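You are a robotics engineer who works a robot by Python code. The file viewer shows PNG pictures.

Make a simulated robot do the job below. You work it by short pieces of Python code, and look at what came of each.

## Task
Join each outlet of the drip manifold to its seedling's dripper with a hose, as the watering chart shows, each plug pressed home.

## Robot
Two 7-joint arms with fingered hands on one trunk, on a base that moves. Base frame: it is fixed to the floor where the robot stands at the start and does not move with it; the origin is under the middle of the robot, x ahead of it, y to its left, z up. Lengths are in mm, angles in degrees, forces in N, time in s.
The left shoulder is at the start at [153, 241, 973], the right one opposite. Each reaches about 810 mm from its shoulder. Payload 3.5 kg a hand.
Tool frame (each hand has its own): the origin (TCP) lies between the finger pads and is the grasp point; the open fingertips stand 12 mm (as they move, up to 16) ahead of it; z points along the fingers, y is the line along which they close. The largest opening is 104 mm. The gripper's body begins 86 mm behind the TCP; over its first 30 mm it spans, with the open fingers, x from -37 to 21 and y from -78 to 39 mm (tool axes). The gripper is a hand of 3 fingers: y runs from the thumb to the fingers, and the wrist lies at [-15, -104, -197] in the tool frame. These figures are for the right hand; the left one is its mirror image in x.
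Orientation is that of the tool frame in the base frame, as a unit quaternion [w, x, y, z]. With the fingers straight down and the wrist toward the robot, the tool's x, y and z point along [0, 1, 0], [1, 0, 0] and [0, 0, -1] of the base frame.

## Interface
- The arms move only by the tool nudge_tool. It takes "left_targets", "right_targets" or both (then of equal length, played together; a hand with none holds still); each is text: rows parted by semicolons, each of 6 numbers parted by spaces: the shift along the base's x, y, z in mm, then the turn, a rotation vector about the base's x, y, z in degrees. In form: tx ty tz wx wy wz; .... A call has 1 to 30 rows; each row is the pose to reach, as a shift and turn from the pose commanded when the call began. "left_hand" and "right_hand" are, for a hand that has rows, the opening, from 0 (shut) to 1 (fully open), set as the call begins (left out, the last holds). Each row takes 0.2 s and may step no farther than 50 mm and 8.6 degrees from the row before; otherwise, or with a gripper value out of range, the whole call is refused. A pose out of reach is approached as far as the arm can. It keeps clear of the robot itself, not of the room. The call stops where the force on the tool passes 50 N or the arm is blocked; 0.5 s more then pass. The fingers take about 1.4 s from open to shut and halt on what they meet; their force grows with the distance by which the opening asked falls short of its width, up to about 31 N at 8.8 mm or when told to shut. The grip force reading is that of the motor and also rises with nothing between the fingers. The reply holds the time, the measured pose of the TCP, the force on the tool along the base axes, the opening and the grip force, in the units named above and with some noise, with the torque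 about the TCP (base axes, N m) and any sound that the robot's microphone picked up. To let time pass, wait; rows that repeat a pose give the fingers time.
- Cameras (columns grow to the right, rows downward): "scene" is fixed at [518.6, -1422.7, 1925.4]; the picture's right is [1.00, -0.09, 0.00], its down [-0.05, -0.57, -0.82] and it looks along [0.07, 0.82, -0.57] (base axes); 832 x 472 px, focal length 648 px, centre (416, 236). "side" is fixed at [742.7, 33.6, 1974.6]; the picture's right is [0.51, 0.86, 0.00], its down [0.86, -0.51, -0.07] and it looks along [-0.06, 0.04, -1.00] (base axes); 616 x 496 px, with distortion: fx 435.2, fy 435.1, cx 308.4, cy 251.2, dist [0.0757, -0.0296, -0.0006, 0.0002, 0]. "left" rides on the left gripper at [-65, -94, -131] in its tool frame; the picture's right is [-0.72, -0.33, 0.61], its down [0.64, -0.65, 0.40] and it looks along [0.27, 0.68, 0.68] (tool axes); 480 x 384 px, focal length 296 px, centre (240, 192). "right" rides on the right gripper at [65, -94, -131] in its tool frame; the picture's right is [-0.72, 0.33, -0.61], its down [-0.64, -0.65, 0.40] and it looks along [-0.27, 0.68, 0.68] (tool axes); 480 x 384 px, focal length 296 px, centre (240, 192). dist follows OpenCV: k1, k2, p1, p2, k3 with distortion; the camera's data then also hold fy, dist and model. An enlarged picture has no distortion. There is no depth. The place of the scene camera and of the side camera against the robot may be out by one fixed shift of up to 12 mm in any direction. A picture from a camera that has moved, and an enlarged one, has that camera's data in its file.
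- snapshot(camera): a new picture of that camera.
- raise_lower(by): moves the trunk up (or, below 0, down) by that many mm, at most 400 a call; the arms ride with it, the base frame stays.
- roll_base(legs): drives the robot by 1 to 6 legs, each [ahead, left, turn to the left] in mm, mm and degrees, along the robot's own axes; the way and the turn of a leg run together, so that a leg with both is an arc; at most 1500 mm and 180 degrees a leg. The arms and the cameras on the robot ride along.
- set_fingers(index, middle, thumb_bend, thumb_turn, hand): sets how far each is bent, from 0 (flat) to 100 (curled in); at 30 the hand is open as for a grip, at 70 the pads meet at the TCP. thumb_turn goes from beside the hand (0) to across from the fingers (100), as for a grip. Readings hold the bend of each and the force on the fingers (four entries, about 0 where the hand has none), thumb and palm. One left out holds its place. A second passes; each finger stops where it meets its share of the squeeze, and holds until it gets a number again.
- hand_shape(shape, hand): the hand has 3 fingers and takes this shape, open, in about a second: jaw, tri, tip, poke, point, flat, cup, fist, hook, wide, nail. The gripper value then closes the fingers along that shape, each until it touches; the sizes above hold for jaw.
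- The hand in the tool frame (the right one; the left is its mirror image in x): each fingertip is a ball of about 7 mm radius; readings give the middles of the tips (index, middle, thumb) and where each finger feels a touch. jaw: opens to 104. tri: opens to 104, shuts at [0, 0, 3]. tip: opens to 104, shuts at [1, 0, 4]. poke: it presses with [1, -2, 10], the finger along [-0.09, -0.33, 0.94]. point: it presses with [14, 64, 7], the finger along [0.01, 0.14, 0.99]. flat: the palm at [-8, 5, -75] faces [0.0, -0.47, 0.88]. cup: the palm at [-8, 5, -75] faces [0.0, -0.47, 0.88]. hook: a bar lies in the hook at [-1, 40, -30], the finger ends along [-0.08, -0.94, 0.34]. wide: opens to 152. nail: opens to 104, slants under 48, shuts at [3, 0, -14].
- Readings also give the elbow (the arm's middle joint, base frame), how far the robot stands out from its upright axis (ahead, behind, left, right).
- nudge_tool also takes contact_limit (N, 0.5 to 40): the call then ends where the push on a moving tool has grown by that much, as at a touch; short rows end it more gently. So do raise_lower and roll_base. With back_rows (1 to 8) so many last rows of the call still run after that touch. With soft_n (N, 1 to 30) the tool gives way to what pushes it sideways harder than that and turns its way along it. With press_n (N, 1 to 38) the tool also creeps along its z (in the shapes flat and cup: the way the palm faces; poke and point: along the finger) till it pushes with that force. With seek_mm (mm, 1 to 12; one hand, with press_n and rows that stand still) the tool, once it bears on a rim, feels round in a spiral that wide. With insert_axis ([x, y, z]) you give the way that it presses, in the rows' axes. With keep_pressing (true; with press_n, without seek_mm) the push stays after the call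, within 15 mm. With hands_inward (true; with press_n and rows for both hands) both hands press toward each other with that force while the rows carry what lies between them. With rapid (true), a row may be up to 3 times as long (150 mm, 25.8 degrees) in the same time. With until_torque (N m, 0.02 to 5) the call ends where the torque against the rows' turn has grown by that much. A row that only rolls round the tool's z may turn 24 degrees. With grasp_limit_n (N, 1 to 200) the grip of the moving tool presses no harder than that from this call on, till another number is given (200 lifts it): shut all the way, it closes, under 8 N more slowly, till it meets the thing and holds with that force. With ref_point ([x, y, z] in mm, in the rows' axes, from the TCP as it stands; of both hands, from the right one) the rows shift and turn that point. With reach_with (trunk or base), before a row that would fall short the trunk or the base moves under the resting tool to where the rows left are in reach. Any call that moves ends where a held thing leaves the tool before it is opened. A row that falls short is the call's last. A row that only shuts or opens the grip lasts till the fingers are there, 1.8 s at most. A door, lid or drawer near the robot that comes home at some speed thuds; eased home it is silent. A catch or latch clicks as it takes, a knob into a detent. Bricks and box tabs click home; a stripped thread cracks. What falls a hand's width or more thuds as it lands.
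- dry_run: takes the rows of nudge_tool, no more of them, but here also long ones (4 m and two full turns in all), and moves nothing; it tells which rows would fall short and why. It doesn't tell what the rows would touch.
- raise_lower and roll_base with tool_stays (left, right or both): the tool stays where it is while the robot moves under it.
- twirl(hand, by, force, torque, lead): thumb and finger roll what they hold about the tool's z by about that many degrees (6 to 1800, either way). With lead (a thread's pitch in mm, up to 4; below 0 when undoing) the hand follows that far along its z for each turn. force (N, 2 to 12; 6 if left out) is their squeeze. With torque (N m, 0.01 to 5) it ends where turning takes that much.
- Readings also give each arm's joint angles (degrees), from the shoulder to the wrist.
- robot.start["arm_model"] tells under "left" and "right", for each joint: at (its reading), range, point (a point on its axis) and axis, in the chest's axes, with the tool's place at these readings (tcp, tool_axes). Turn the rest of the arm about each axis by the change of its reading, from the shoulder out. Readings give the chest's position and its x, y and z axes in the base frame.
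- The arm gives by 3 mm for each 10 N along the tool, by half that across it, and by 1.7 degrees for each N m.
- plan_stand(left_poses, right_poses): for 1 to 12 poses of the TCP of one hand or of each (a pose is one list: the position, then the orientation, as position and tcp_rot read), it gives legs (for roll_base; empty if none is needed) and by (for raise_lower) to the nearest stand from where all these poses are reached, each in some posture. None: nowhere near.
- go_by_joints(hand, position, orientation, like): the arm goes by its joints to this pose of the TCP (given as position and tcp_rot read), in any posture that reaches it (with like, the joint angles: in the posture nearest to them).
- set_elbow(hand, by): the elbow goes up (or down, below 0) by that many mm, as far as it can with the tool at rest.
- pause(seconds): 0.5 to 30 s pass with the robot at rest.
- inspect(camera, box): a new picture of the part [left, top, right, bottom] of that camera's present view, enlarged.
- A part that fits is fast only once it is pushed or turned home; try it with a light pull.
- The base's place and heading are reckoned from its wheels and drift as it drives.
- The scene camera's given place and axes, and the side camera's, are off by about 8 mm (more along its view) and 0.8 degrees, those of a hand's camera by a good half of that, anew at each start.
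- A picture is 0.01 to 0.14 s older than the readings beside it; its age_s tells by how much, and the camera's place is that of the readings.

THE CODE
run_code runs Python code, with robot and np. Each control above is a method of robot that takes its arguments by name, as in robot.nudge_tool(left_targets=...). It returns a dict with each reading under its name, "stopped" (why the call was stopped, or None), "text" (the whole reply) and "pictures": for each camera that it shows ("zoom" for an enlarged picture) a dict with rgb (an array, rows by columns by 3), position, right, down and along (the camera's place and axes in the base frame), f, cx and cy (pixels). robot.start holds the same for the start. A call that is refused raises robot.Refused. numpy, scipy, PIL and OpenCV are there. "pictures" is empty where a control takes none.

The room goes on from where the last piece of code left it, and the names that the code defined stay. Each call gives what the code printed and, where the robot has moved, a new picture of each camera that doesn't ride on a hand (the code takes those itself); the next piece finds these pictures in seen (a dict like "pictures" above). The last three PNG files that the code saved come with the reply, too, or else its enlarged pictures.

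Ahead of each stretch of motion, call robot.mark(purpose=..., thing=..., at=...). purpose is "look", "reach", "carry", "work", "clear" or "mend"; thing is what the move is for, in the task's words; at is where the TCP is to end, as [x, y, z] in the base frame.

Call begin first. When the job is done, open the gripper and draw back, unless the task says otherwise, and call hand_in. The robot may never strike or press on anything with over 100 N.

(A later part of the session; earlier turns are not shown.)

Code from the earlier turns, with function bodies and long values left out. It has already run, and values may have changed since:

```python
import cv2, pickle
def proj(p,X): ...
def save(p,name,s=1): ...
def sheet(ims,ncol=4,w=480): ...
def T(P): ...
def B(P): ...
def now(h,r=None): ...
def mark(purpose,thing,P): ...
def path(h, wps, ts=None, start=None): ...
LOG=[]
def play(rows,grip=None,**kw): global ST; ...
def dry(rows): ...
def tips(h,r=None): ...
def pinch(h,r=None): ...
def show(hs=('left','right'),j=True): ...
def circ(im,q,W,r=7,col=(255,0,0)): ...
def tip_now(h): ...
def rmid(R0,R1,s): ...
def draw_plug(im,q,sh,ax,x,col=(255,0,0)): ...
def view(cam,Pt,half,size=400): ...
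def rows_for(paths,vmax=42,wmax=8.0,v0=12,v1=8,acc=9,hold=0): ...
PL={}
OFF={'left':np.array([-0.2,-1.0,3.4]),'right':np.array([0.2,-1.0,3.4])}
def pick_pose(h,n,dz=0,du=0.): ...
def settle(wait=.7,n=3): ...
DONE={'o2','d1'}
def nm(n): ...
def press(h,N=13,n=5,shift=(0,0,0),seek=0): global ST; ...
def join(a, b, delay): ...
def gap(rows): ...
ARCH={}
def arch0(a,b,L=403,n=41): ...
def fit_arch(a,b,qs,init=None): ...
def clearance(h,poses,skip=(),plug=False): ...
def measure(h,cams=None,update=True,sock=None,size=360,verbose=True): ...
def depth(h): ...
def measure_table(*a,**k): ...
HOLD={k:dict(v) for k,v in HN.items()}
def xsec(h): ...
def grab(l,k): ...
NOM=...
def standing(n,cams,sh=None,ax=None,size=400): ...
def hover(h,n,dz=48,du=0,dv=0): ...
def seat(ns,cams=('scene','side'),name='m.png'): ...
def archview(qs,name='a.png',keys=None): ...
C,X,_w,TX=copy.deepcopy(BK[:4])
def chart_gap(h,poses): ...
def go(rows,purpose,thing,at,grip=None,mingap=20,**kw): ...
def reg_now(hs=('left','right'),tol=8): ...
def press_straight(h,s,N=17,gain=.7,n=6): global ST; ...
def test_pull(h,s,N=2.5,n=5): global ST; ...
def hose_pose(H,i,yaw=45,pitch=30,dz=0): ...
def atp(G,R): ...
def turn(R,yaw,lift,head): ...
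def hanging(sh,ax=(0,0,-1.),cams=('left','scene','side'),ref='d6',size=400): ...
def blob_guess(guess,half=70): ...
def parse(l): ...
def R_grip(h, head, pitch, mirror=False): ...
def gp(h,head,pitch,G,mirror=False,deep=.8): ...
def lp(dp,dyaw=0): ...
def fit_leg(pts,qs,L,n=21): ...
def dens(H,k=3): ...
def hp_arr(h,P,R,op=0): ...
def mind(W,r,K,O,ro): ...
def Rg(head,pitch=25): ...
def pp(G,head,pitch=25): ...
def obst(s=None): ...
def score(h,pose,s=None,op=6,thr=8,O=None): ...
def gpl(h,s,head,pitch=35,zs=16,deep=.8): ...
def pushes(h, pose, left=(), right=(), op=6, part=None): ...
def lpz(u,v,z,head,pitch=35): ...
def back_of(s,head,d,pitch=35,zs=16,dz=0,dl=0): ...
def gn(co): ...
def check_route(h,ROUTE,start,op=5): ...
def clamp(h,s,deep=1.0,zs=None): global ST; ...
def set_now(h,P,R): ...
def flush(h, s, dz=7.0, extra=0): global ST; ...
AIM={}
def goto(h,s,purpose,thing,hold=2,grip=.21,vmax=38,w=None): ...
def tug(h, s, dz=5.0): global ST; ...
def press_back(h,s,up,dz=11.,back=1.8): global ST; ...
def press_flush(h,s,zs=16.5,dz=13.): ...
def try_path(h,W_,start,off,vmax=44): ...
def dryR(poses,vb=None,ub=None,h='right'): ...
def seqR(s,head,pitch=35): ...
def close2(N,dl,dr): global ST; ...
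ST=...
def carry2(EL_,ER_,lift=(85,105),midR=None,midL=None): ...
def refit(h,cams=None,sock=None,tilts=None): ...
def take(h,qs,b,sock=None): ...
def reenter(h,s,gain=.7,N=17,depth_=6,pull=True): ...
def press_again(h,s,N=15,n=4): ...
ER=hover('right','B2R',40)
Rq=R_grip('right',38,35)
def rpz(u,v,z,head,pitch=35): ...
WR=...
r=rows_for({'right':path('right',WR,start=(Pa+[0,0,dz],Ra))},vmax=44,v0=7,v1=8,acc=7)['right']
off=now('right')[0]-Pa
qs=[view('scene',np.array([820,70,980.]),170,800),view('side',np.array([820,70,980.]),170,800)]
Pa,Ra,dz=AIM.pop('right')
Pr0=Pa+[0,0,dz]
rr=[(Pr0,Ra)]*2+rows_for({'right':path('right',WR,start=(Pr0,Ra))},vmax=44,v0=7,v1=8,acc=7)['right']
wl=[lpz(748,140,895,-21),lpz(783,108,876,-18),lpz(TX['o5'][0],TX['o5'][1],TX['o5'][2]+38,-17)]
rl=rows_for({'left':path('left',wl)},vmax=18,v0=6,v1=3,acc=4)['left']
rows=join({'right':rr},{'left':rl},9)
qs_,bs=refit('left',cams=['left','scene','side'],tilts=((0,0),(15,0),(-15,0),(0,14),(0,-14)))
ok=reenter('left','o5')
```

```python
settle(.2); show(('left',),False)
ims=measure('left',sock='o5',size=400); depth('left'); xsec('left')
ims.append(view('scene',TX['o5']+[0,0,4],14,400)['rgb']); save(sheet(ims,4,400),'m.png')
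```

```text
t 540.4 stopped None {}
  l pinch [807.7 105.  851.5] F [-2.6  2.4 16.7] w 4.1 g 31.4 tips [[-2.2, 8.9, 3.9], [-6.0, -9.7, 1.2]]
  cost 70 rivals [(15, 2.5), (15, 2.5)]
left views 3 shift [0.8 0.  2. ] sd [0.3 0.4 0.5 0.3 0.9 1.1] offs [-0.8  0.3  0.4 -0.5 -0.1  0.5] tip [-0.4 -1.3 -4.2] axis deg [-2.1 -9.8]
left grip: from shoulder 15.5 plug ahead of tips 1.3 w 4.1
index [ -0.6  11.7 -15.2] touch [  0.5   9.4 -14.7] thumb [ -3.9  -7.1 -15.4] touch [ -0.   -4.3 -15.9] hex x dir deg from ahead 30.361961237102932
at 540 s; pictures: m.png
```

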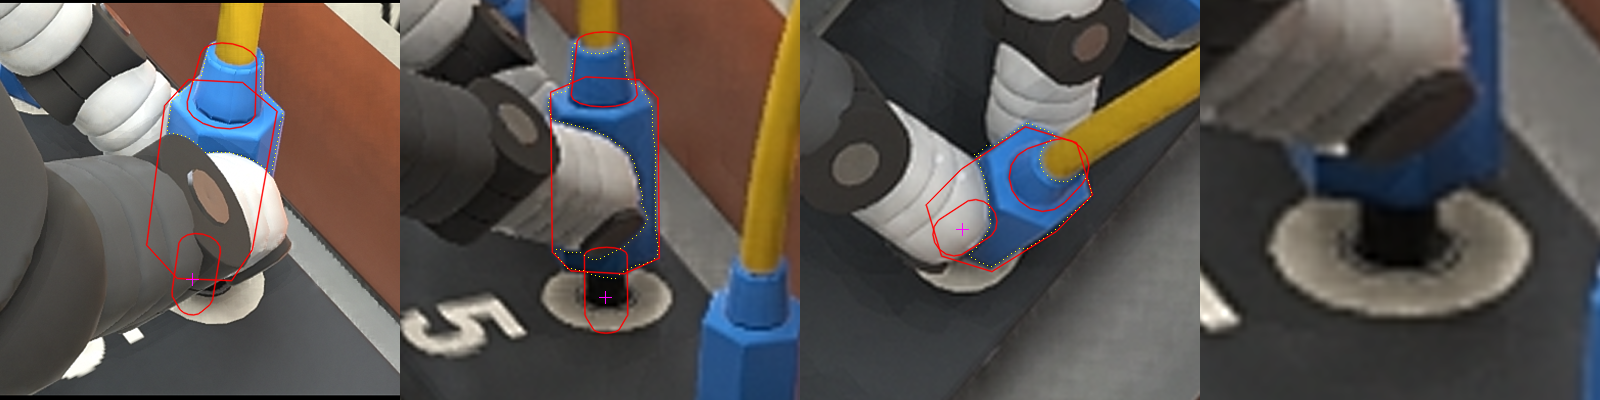

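```python
ok=press_straight('left','o5',gain=.85); print(ok,ST['left_grip_width'],ST['left_gripper_force'],ST['left_finger forces'])
if ok: print(press_again('left','o5'))
```

```text
press: stopped in row 5 (left hand): the held thing left the tool; the commanded pose is now the measured one heard None tip [ -5.   -2.  -13.7] F [-2.6  0.5  0.1]
NO SNAP
False 2.2 4.5 [0.0, 0.0, 0.0, 0.0, 0.0, 0.1]
at 542 s; pictures: scene, side
```

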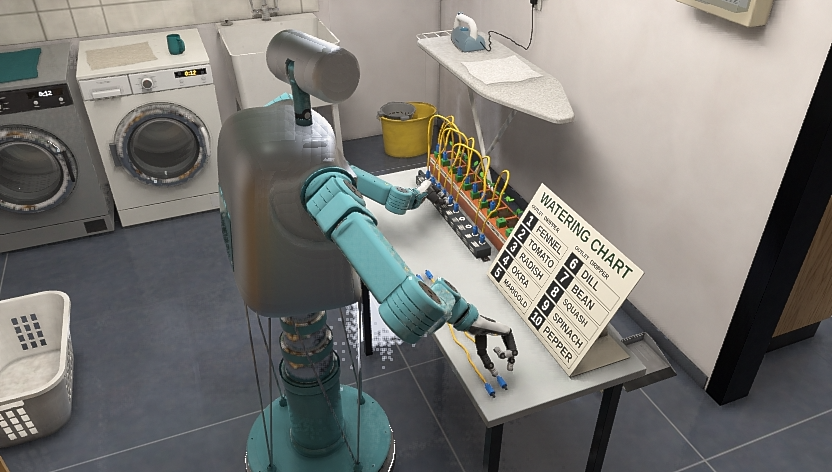

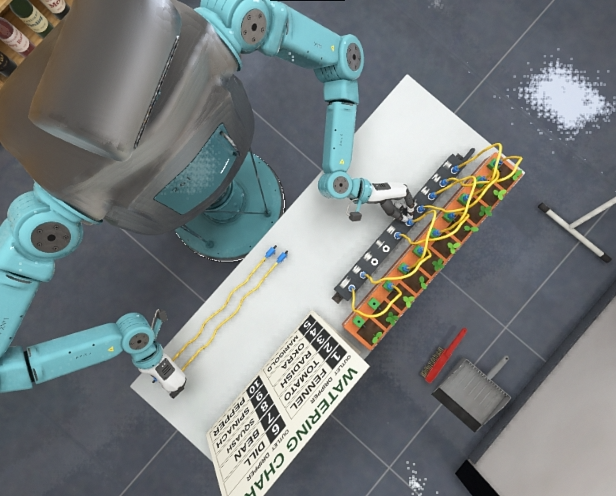

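```python
settle(.3); show(('left',)); print(pinch('left')-TX['o5'],ST['left_bend'])
r_,ims=standing('o5',['left','scene','side'],sh=TX['o5']+[0,0,5]); save(sheet(ims,3,450),'m.png')
```

```text
t 541.8 stopped stopped in row 5 (left hand): the held thing left the tool; the commanded pose is now the measured one {}
  l pinch [802.3 104.9 839.7] F [-2.6  0.5  0.1] w 2.2 g 4.5 tips [[-1.8, 6.9, 3.8], [-0.6, -5.3, 2.6]] q [31, 37, -62, 99, -29, -83, 152]
[-6.9  5.5  9.5] [70.0, 94.0, 72.0, 100.0]
  cost 66 rivals []
o5 views 3 shoulder [ 0.7 -0.4  2.8] tip [-0.2 -0.4 -8.2] axis deg [-4.6 -0.1] hex dir 22.458473222762244 sd [0.3 0.4 0.5 0.5 0.4 1.4]
at 542 s; pictures: m.png
```

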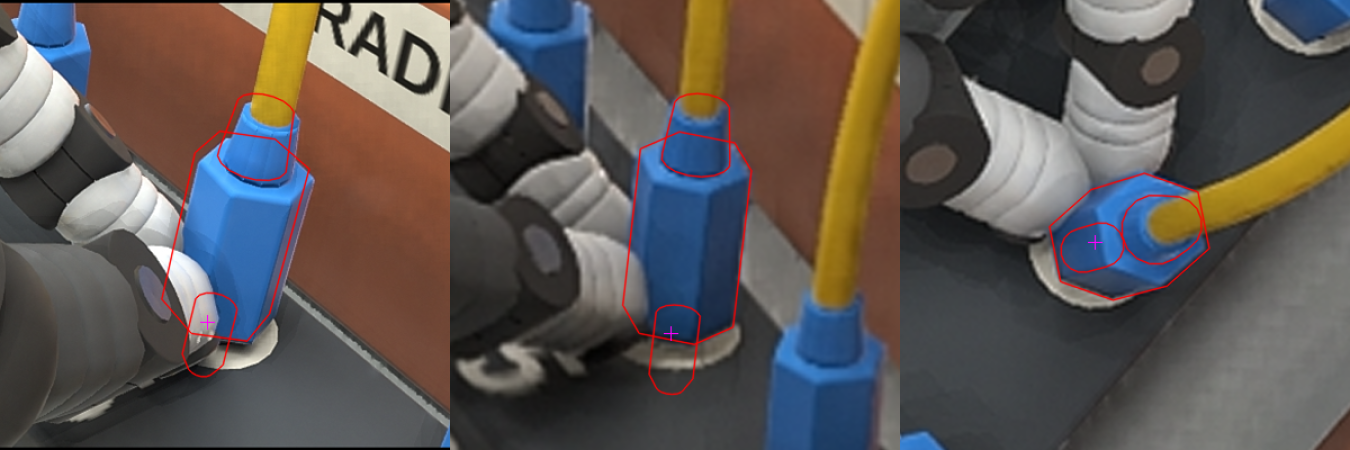

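```python
s_,a_,x_=r_; G5=s_-15.5*a_
E=gp('left',-15,35,G5+[1.2,0,0],deep=.8); P,R=now('left')
rows={'left':[(P+[-1.5,0,1],R),(P+[-1.5,0,4],R)]+rows_for({'left':path('left',[E],start=(P+[-1.5,0,4],R))},vmax=10,v0=6,v1=3,acc=3,wmax=4)['left']}
print(len(rows['left']))
go(rows,'mend','regrip the plug standing in outlet 5',E[0],grip={'left':.21})
r_,ims=standing('o5',['scene','side'],sh=s_,ax=a_); s_,a_,x_=r_; G5=s_-15.5*a_; print('pinch-grip point',pinch('left')-G5)
ims=[]
for c in ('left','scene','side'):
    q=view(c,TX['o5']+[0,0,16],30,450); im=q['rgb'].copy(); draw_plug(im,q,B(s_),B(a_),B(x_)); P,R=now('left')
    for t in tips('left')[[0,2]]: circ(im,q,B(P+R@t),7,(0,255,255))
    cv2.drawMarker(im,tuple(int(v) for v in proj(q,B(G5))),(255,0,255),cv2.MARKER_CROSS,12,1); ims.append(im)
save(sheet(ims,3,450),'m.png')
```

```text
6
t 543.5 stopped None {}
  l pinch [813.9  98.  848.5] F [-0.  -0.1  0.7] w 23.3 g 0.1 tips [[-0.2, 17.6, 3.8], [0.0, -19.4, 3.3]] q [30, 37, -57, 100, -24, -78, 157]
  r pinch [ 616.6 -621.7  847.1] F [-0.9 -0.3 -0.7] w 22.7 g 0.2 tips [[0.3, 18.4, 4.1], [-0.1, -18.5, 3.6]] q [47, 82, -90, 129, -3, -73, 69]
  cost 40 rivals [(37, 4.6), (38, 4.6)]
o5 views 2 shoulder [-0.2  0.3  1.8] tip [-1.  -0.2 -9.2] axis deg [-4.4 -2.6] hex dir 26.920374116239273 sd [0.3 0.5 0.6 0.6 0.5 1.9]
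pinch-grip point [ 3.7 -2.3  1.2]
at 544 s; pictures: scene, side, m.png
```

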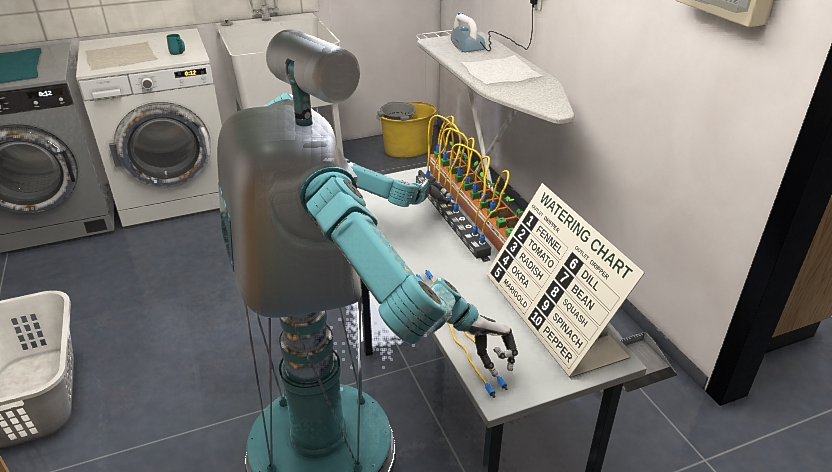

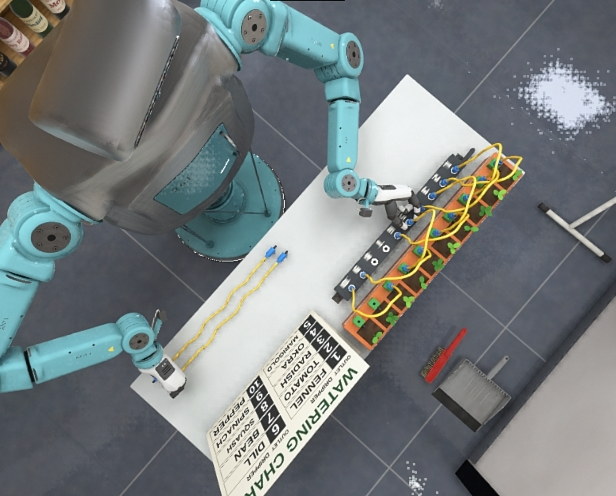

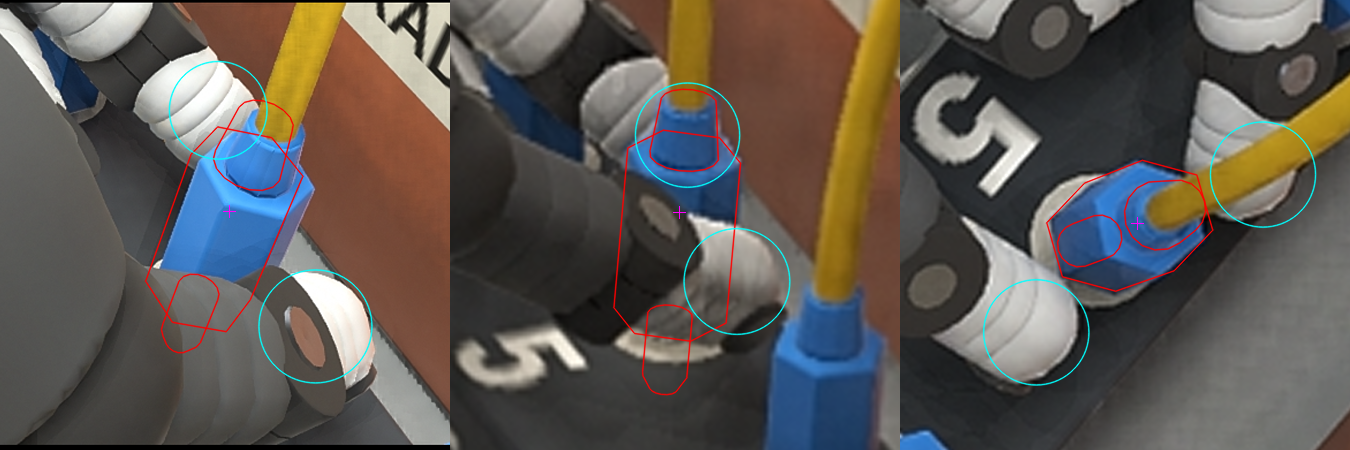

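```python
h='left'; P,R=now(h); E=(P+[-1.4,2.0,-.5],R)
play({h:[E]*4},grip={h:0})
if ST['left_finger forces'][0]<15: ST=robot.nudge_tool(left_targets='0 0 0 0 0 0',left_hand=0); LOG.append(ST['text'])
settle(.2); show((h,),False); print(ST['left_finger forces'])
P,R=now(h); HOLD[h]=dict(sh=R.T@(s_+[.8,0,0]-P),ax=R.T@a_,x=R.T@x_)
ims=measure(h,sock='o5',size=400); depth(h); xsec(h); save(sheet(ims,3,400),'m.png')
```

```text
t 544.8 stopped None {}
  l pinch [812.5  99.4 850.2] F [-1.4 -1.3  0.9] w 13.0 g 31.9 tips [[-1.4, 10.7, 2.5], [0.1, -11.3, 1.6]]
[27.7, 0.0, 0.0, 0.0, 28.4, 0.0]
  cost 79 rivals [(20, 3.5), (20, 3.5)]
left views 3 shift [-1.1 -0.8  1.6] sd [0.3 0.5 0.5 1.1 0.4 1.4] offs [-1.3 -0.7  0.6 -0.1 -0.5  1. ] tip [-0.2  0.3 -7.7] axis deg [-1.9  0.5]
left grip: from shoulder 16.9 plug ahead of tips -2.4 w 13.0
index [  3.6  11.5 -17.5] touch [  3.1   8.9 -16.6] thumb [  1.7 -10.4 -16.3] touch [  2.5  -6.8 -16.6] hex x dir deg from ahead 37.90603403285267
at 545 s; pictures: scene, side, m.png
```

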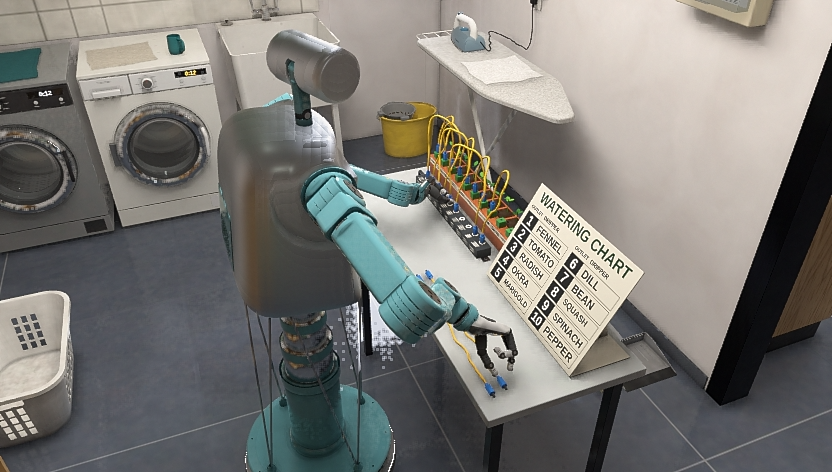

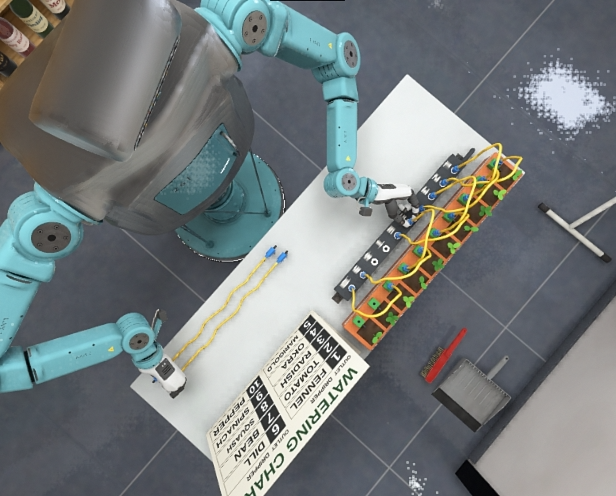

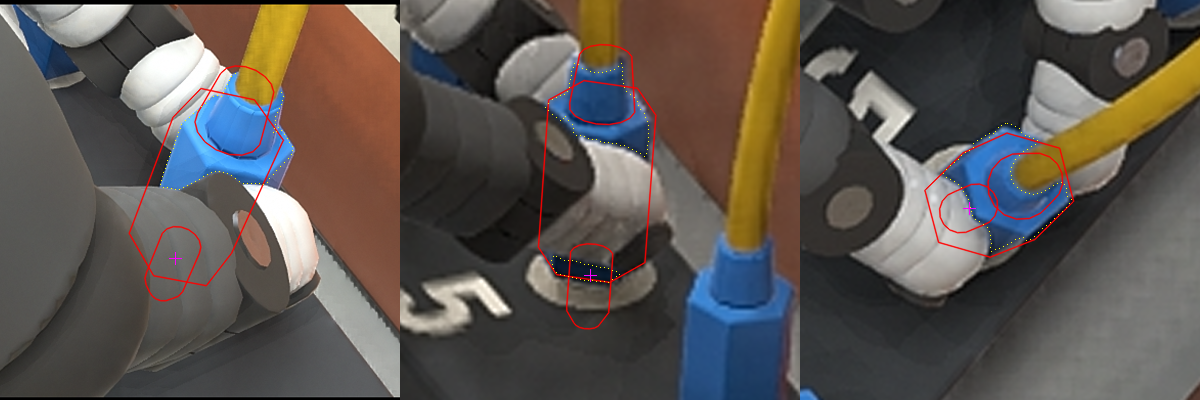

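```python
mark('work','press plug into outlet 5',now('left')[0]-[0,0,3])
press('left',18,n=6,shift=np.array([-1.3,-.2,0])); print('tip',tip_now('left')-TX['o5'],'F',T(ST['left_wrist_force']),ST['left_grip_width'],ST['left_gripper_force'])
if 'snap' in str(ST.get('heard')):
    ok=test_pull('left','o5'); print(ok,ST['left_finger forces'])
    if ok: print(press_again('left','o5'))
```

```text
press: None 546.3 heard snap
tip [  0.3  -0.1 -14.9] F [-2.   0.4 17.1] 12.0 31.2
pull: moved [-0.4 -1.1  5.3] F [ 0.6 -2.  -0.4] mean [0.46, -0.74, 2.5] None None
False [27.4, 0.1, 0.0, 0.1, 29.0, 0.0]
at 548 s; pictures: scene, side
```

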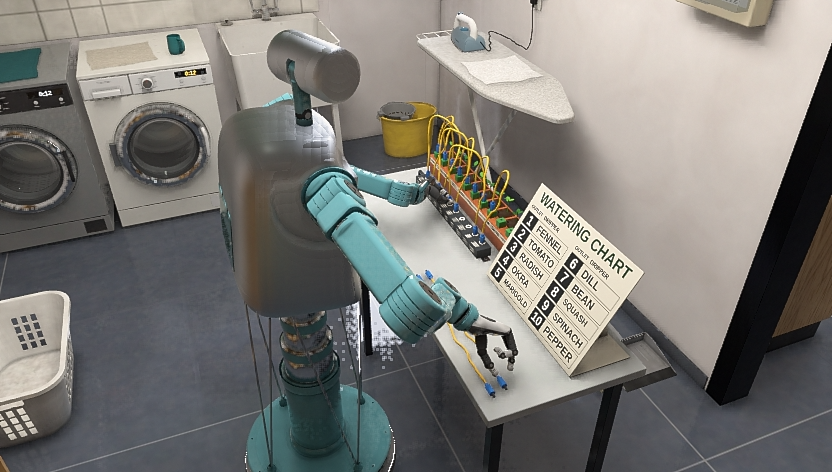

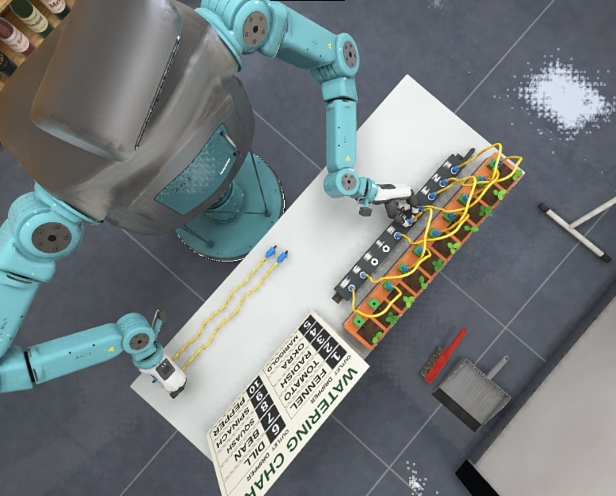

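```python
settle(.1)
ok=tug('left','o5',dz=3.2); print(ok)
settle(.2)
q=view('scene',TX['o5']+[0,0,6],16,500); save(q['rgb'],'m.png')
```

```text
tug: moved [ 0.3 -2.8  1.4] F [-0.3 -2.3 -1.7] mean [ 0.1 -1.5 -2.6] w 10.9 heard None None
False
at 548 s; pictures: scene, side, m.png
```

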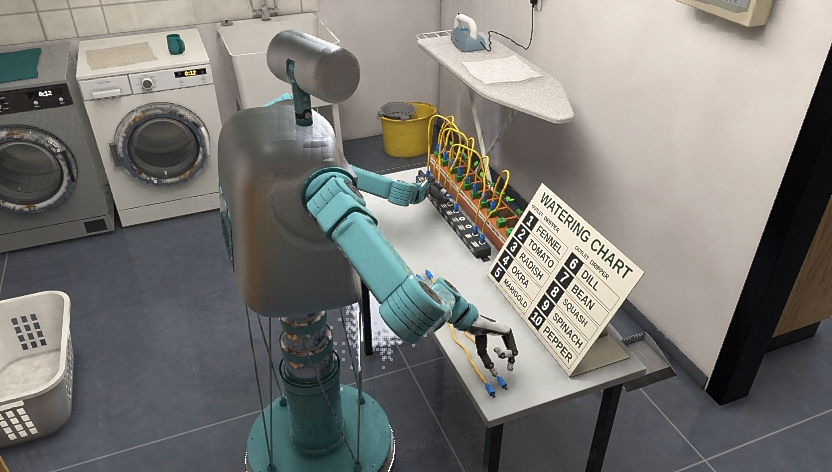

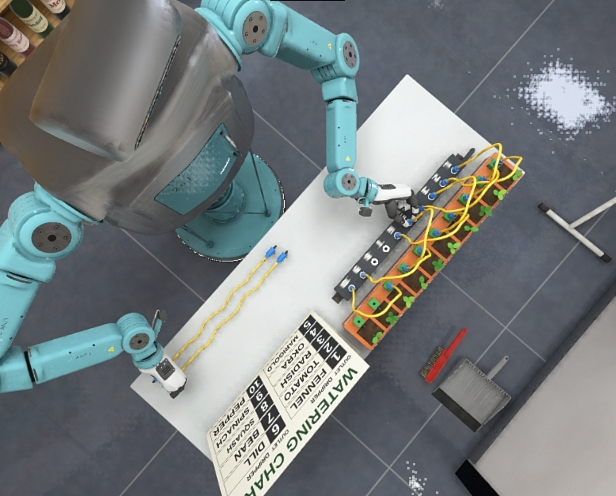

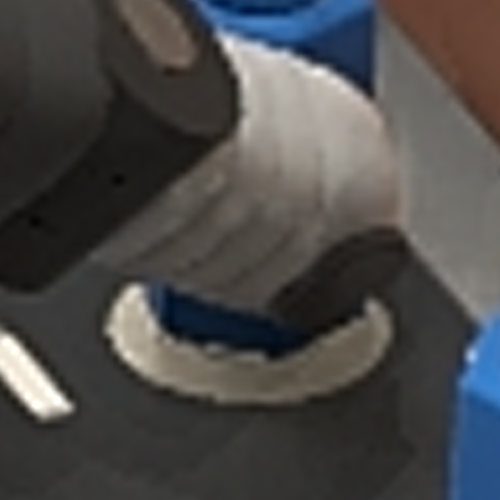

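```python
h='left'; AIM.pop(h,None); P,R=now(h)
mark('work','lift the freed plug clear of outlet 5',P+[0,0,12])
play({h:[(P+[0,-.4,4],R),(P+[0,-.4,9],R),(P+[0,-.4,12],R)]}); print(ST.get('heard')); settle(.4); show((h,),False); print(ST['left_finger forces'])
G=pinch(h); P,R=now(h); a=R@HOLD[h]['ax']; HOLD[h]['sh']=R.T@(G+14*a-P)
ims=measure(h,sock='o5',size=400); depth(h); xsec(h); save(sheet(ims,3,400),'m.png')
```

```text
pop
t 549.4 stopped None {}
  l pinch [811.7 100.  865.8] F [ 0.4 -0.4 -0.7] w 11.0 g 31.5 tips [[-1.4, 10.7, 2.5], [0.8, -11.6, 2.1]]
[27.3, 0.0, 0.0, 0.0, 27.4, 0.0]
  cost 66 rivals [(11, 2.4), (11, 2.4)]
left views 3 shift [-2.4 -0.  -3.1] sd [0.3 0.5 0.5 0.7 0.4 1.3] offs [-0.9 -0.1  0.6 -0.4 -0.3  0.5] tip [0.1 1.9 7.6] axis deg [-0.2  3. ]
left grip: from shoulder 17.4 plug ahead of tips -1.7 w 11.0
index [  2.8  12.  -17.6] touch [  2.2   9.3 -17.2] thumb [  1.7 -10.4 -16.7] touch [  1.5  -5.8 -17.4] hex x dir deg from ahead 37.18168222725802
at 550 s; pictures: scene, side, m.png
```

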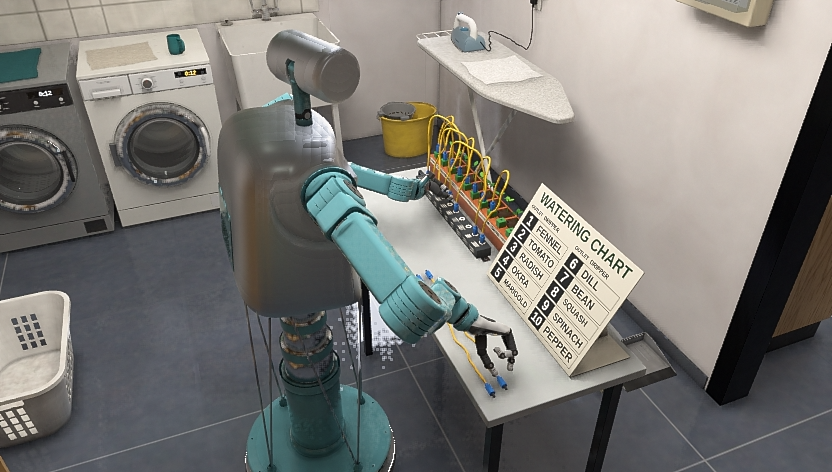

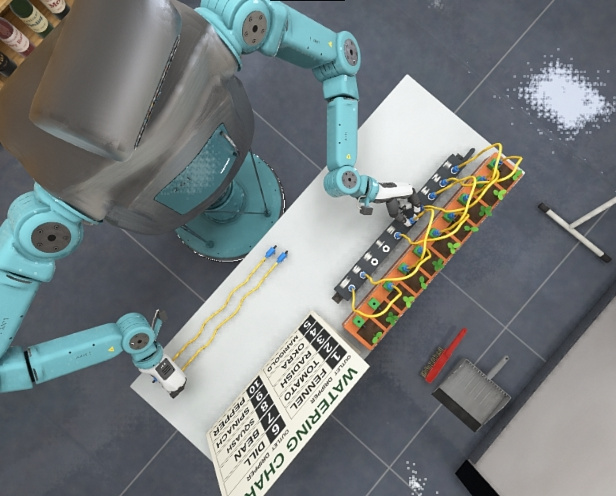

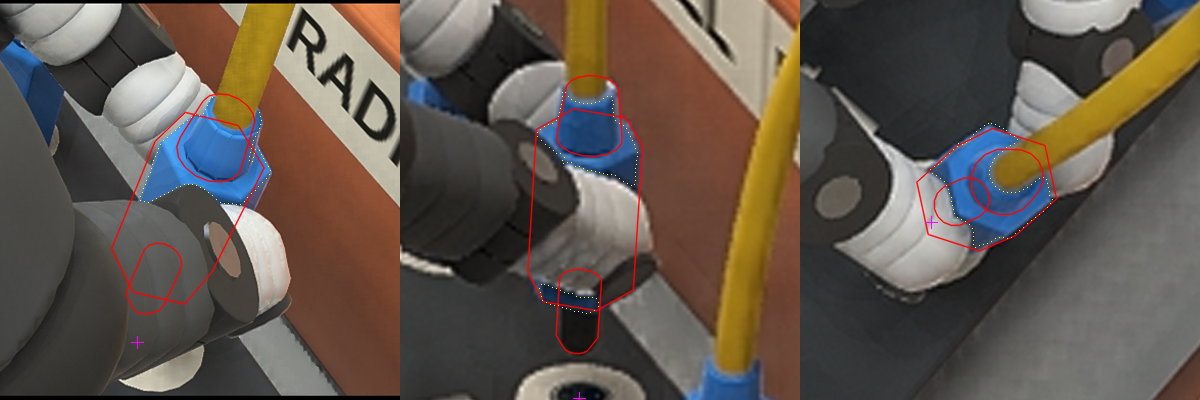

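```python
print(len(LOG), ST['time_s'], grab(LOG[-1],'heard'))
settle(.1); show(('left',),False); print('tip',tip_now('left')-TX['o5'],sorted(DONE),AIM)
save(sheet([view(c,TX['o5']+[0,0,16],30,400)['rgb'] for c in ('left','scene','side')],3,400),'m.png')
```

```text
217 549.4 pop
t 549.4 stopped None {}
  l pinch [811.7 100.  865.8] F [ 0.4 -0.4 -0.7] w 11.0 g 31.5 tips [[-1.4, 10.7, 2.5], [0.8, -11.6, 2.1]]
tip [0.1 1.9 7.6] ['d1', 'd2', 'd3', 'd4', 'd5', 'd6', 'd7', 'd8', 'o1', 'o10', 'o2', 'o3', 'o4', 'o6', 'o9'] {}
at 550 s; pictures: m.png
```

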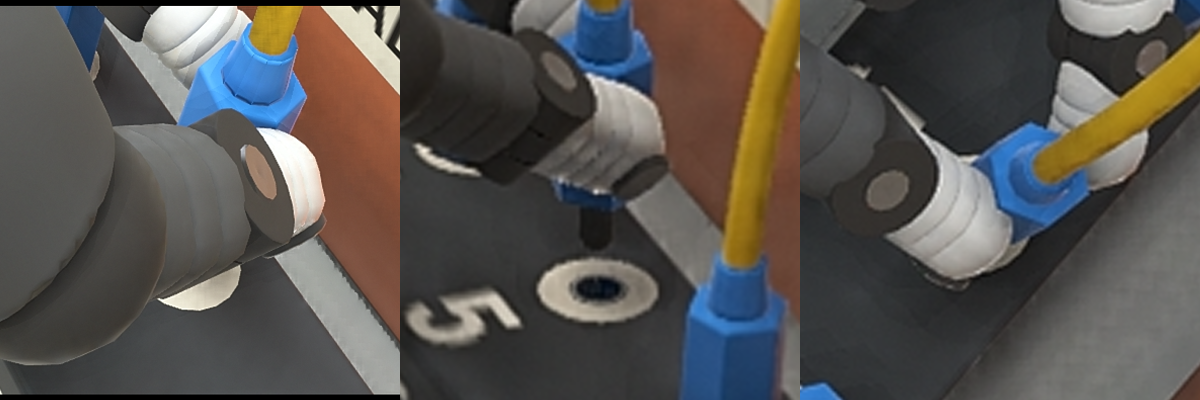

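```python
ok=reenter('left','o5',N=18); print(ok,ST['left_grip_width'],ST['left_gripper_force'],ST['left_finger forces'])
if ok: print(press_again('left','o5',N=16))
```

```text
t 551.1 stopped None {}
  l pinch [811.6  99.2 853.6] F [-0.2  2.   4.4] w 11.0 g 31.2 tips [[-1.4, 10.7, 2.5], [-1.6, -12.0, 1.9]]
tip [-0.5  0.3 -5.7] None
press: None 552.5 heard snap
tip [ -1.   -0.1 -14.1] F [-0.2  3.2 14.8] 11.4 31.0
pull: moved [ 0.8 -1.1  1.5] F [ 3.3  1.3 -5.9] mean [1.56, 2.4, -0.62] None None
True 10.8 31.1 [28.2, 0.1, 0.0, 0.1, 25.8, 0.1]
press: None 554.8 heard None
moved [-0.6  1.2 -0.8] F [ 0.3  1.9 14.7] w 11.2 31.2 [29.4, 0.0, 0.0, 0.0, 27.5, 0.0]
True
at 555 s; pictures: scene, side
```

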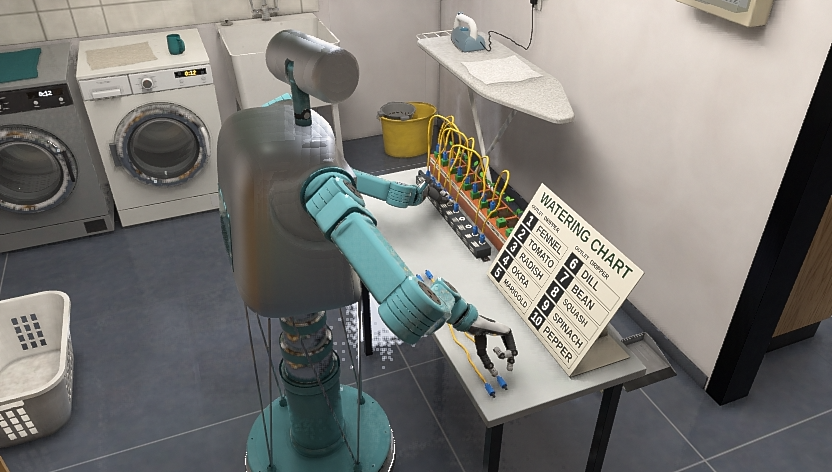

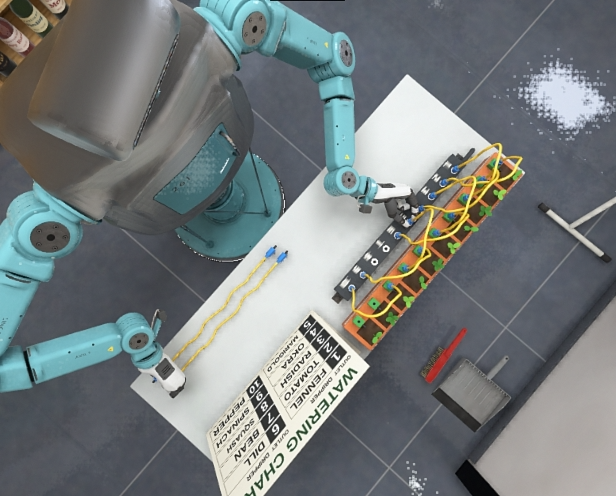

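```python
def left_to_table(s,n,head):
    EL=hover('left',n,40); Pa,Ra,dz=AIM['left']; off=now('left')[0]-Pa; st0=(Pa+[0,0,dz],Ra); v=TX[s][1]; R30=R_grip('left',-30,35); Rm=R_grip('left',head,35)
    b=back_of(s,head,22,dz=3)
    V={'late':[b,lpz(748,v-8,875,-20),(np.array([715,min(v-70,-50),895.]),rmid(R30,EL[1],.12)),(EL[0]+[42,48,40],rmid(R30,EL[1],.62)),EL],
       'early':[b,lpz(750,v-2,875,head),(np.array([715,v-70,900.]),rmid(Rm,EL[1],.62)),(EL[0]+[35,70,35],rmid(Rm,EL[1],.97)),EL],
       'mid':[b,lpz(750,v+5,875,head),(np.array([705,(v+EL[0][1])/2+20,900.]),rmid(Rm,EL[1],.45)),(EL[0]+[15,35,25],rmid(Rm,EL[1],.9)),EL]}
    good=[]
    for k,W_ in V.items():
        r=rows_for({'left':path('left',W_,start=st0)},vmax=44,v0=7,v1=8,acc=7)['left']
        tx=dry({'left':[(P+off,R) for P,R in r+[pick_pose('left',n,16),pick_pose('left',n,-4)]]}).split('\n')[0][:160]
        print(k,len(r),tx,clearance('left',r,skip=(s,)))
        if 'every row' in tx: good.append((len(r),k))
    return V[min(good)[1]] if good else None
W_=left_to_table('o5','B2L',-15)
if W_:
    goto('left',None,'clear','let go of outlet 5 and go to the next hose',w=W_,vmax=44,grip=.21)
    seat(['o5','d7','o6','d6'],name='n.png')
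```

```text
late 21 left hand would fall short: row 17, 18, 19, 20, 21, 22, 23 (row 17: the arm would meet the robot's body; short by 9.0 mm and 4.0 degrees; the last pose is in re {'plug o4': (13, 'index', 0)}
early 22 every row is in reach {'plug o4': (13, 'index', 0)}
mid 20 left hand would fall short: row 17, 18, 19, 20, 21, 22 (row 17: the arm would meet the robot's body; short by 19.0 mm and 6.0 degrees; the last pose is in reach {'plug o4': (14, 'index', 0)}
t 560.8 stopped None {}
  l pinch [ 613.2 -192.8  848.4] F [1.5 0.1 0.4] w 22.0 g 0.2 tips [[0.8, 17.7, 3.9], [-0.3, -18.6, 2.5]] q [73, -16, -113, 87, 39, -115, 95]
  r pinch [ 616.6 -620.1  845.9] F [-0.2 -0.2  1.3] w 22.7 g 0.0 tips [[0.3, 18.4, 4.1], [-0.1, -18.5, 3.6]] q [47, 82, -90, 129, -3, -74, 69]
  cost 34 rivals []
o5 views 2 shoulder [-0.1  0.3  0.4] tip [ -0.1   0.1 -10.6] axis deg [ 0.  -1.3] hex dir 27.459215108429895 sd [0.3 0.5 0.6 0.6 0.3 1.3]
  cost 53 rivals []
d7 views 2 shoulder [-0.  -0.   0.3] tip [ -0.   -0.2 -10.7] axis deg [-0.1 -0.8] hex dir 24.230932091188876 sd [0.3 0.5 0.6 0.6 0.4 1.4]
  cost 39 rivals [(10, 1.7), (10, 1.7)]
o6 views 2 shoulder [0.1 0.2 0.9] tip [ -0.1   0.7 -10.1] axis deg [-0.9  2.4] hex dir 54.39332100076917 sd [0.3 0.5 0.6 0.4 0.3 0.9]
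  cost 33 rivals []
d6 views 2 shoulder [-0.1  0.1  0.6] tip [  0.4   0.3 -10.4] axis deg [2.4 0.8] hex dir 21.905769171574896 sd [0.3 0.5 0.6 0.7 0.5 1.2]
at 561 s; pictures: scene, side, n.png
```

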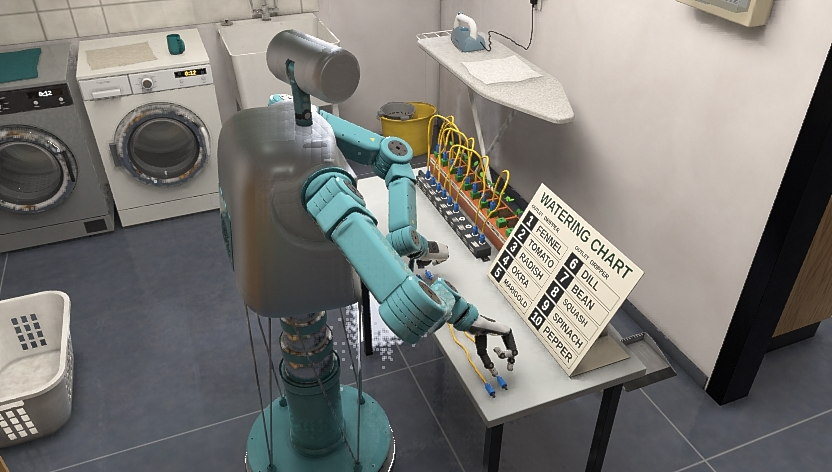

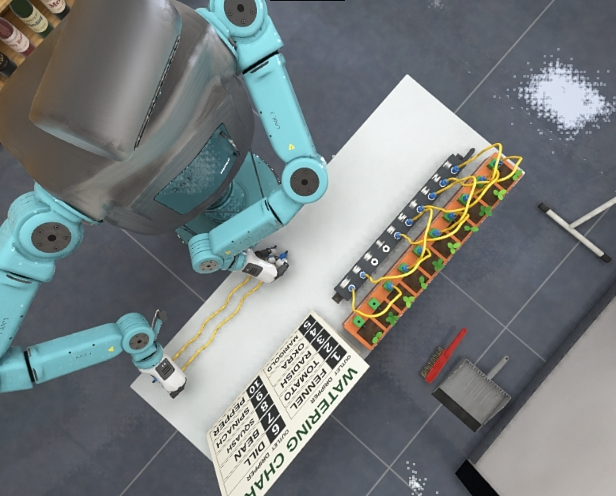

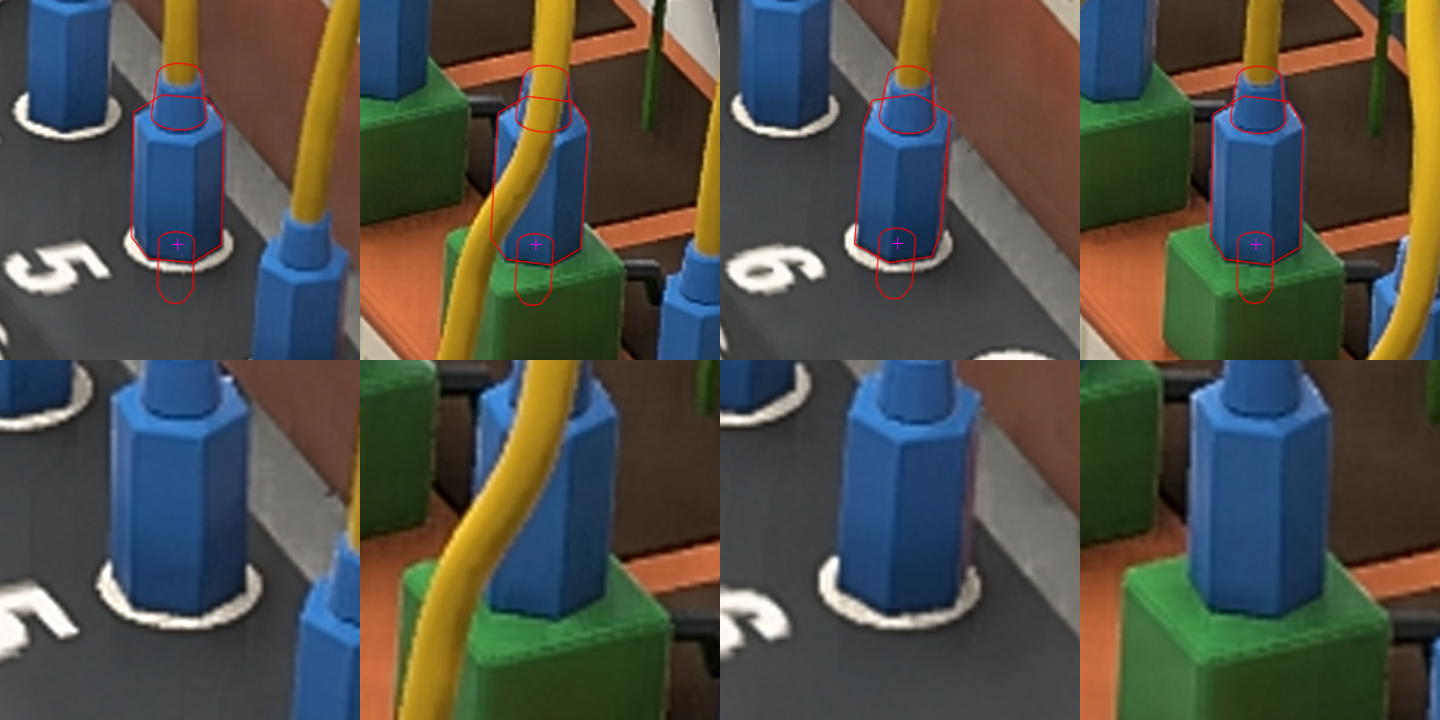

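```python
qs=[view('scene',np.array([850,-20,970.]),190,800),view('side',np.array([850,-20,970.]),180,800)]
A0=arch0('o5','d7'); A0[:,0]-=22*np.sin(np.linspace(0,np.pi,len(A0)))**2
fit_arch('o5','d7',qs,init=A0); fit_arch('o9','d6',qs,init=ARCH['o9']); fit_arch('o10','d8',qs,init=ARCH['o10']); archview(qs,keys=['o5','o9','o10'])
print(ARCH['o5'][::4],ARCH['o9'][::4])
ims=measure_table('B2L',['left','scene','side'])
ims2=measure_table('B2R',['right','scene','side'])
print(PL['B2L'],PL['B2R'],pinch('left'),pinch('right'))
save(sheet(list(ims)+list(ims2),3,400),'m.png')
```

```text
[[ 809.1   99.4  862.1]
 [ 809.4  104.6  901.6]
 [ 809.1  113.8  940.3]
 [ 810.   116.1  980. ]
 [ 809.   106.8 1018.5]
 [ 817.8   81.1 1046.2]
 [ 834.3   45.4 1050.9]
 [ 856.3   15.6 1037.4]
 [ 865.5   -2.3 1003.5]
 [ 869.5   -9.6  964.5]
 [ 870.2  -10.8  924.5]] [[ 809.2  -84.9  862.1]
 [ 810.9  -86.4  902.3]
 [ 815.9  -90.3  941.9]
 [ 824.   -96.3  980.6]
 [ 827.3  -85.3 1018.7]
 [ 845.6  -63.3 1045.9]
 [ 862.3  -28.4 1050.7]
 [ 866.4    7.2 1032.6]
 [ 874.4   31.9 1002.6]
 [ 870.8   44.5  964.6]
 [ 870.3   47.3  924.6]]
  cost 123 rivals [(61, 1.2), (61, 1.2)]
B2L views 3 shift [-0.   0.  -0.1] axis [-1.6  2.4] roll 13 sd [0.2 0.3 0.3 0.5 0.5 1.8] offs [ 0.5 -1.  -0.7 -0.4 -0.7 -0.2]
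  cost 56 rivals []
B2R views 2 shift [ 0.7  0.5 -1.7] axis [-1.6  1. ] roll -5 sd [0.3 0.4 0.3 0.6 0.5 0.9] offs [ 0.6  0.5 -0.3 -0.8]
(array([ 614.9, -178.1,  809.8]), array([-0.,  1.,  0.])) (array([ 615.9, -634.1,  807.9]), array([-0., -1.,  0.])) [ 613.2 -192.8  848.4] [ 616.6 -620.1  845.9]
at 561 s; pictures: a.png, m.png
```

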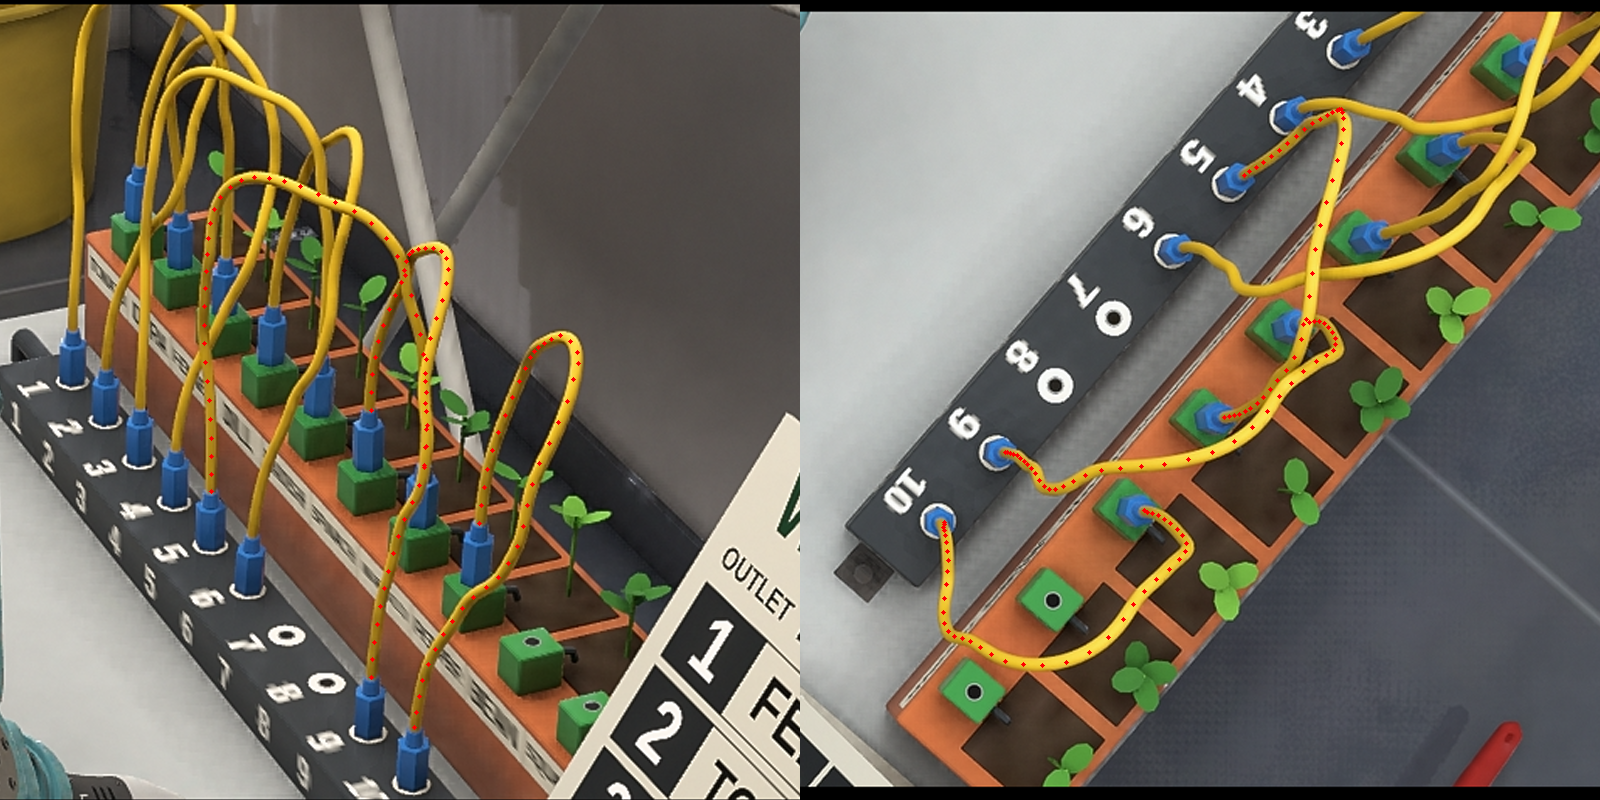

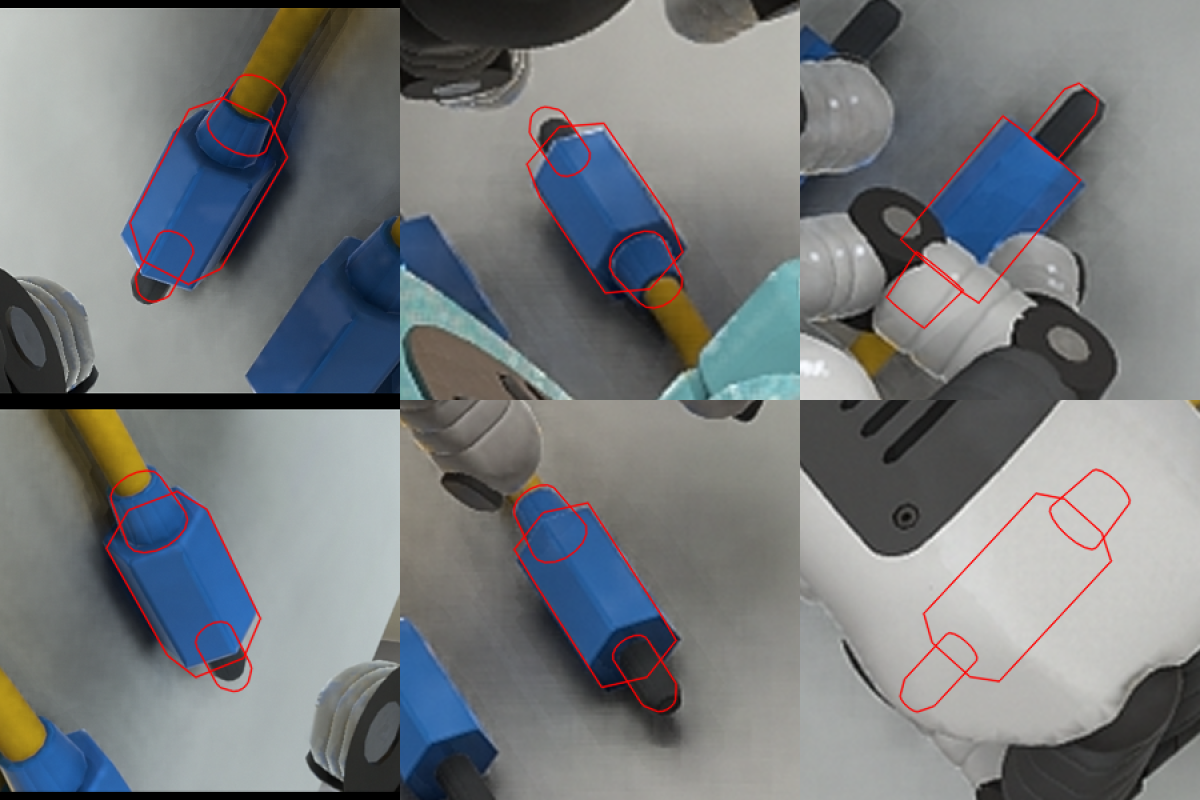

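```python
ims=measure_table('B1L',['left','scene','side'])
ims2=measure_table('B1R',['right','scene','side'])
print(PL['B1L'],PL['B1R'])
save(sheet(list(ims)+list(ims2),3,400),'m.png')
print('gaps',PL['B2L'][0]-PL['B1L'][0],PL['B2R'][0]-PL['B1R'][0])
```

```text
cost 98 rivals [(8, 1.5), (9, 1.5)]
B1L views 3 shift [-0.9 -0.5  0.4] axis [-0.8  2.4] roll 18 sd [0.2 0.3 0.4 0.6 0.6 1.8] offs [ 0.6 -0.7 -0.3  0.  -0.7 -0.4]
  cost 76 rivals [(30, 1.3), (30, 1.3)]
B1R views 3 shift [ 0.5  0.5 -1.6] axis [-2.3  1.2] roll 46 sd [0.3 0.3 0.3 0.5 0.4 1.2] offs [ 0.9  0.6 -0.3 -0.5  0.3 -0.4]
(array([ 581.9, -188.1,  810.2]), array([-0.,  1.,  0.])) (array([ 580.3, -643.9,  808. ]), array([-0., -1.,  0.]))
gaps [33.1 10.1 -0.5] [35.7  9.8 -0.1]
at 561 s; pictures: m.png
```

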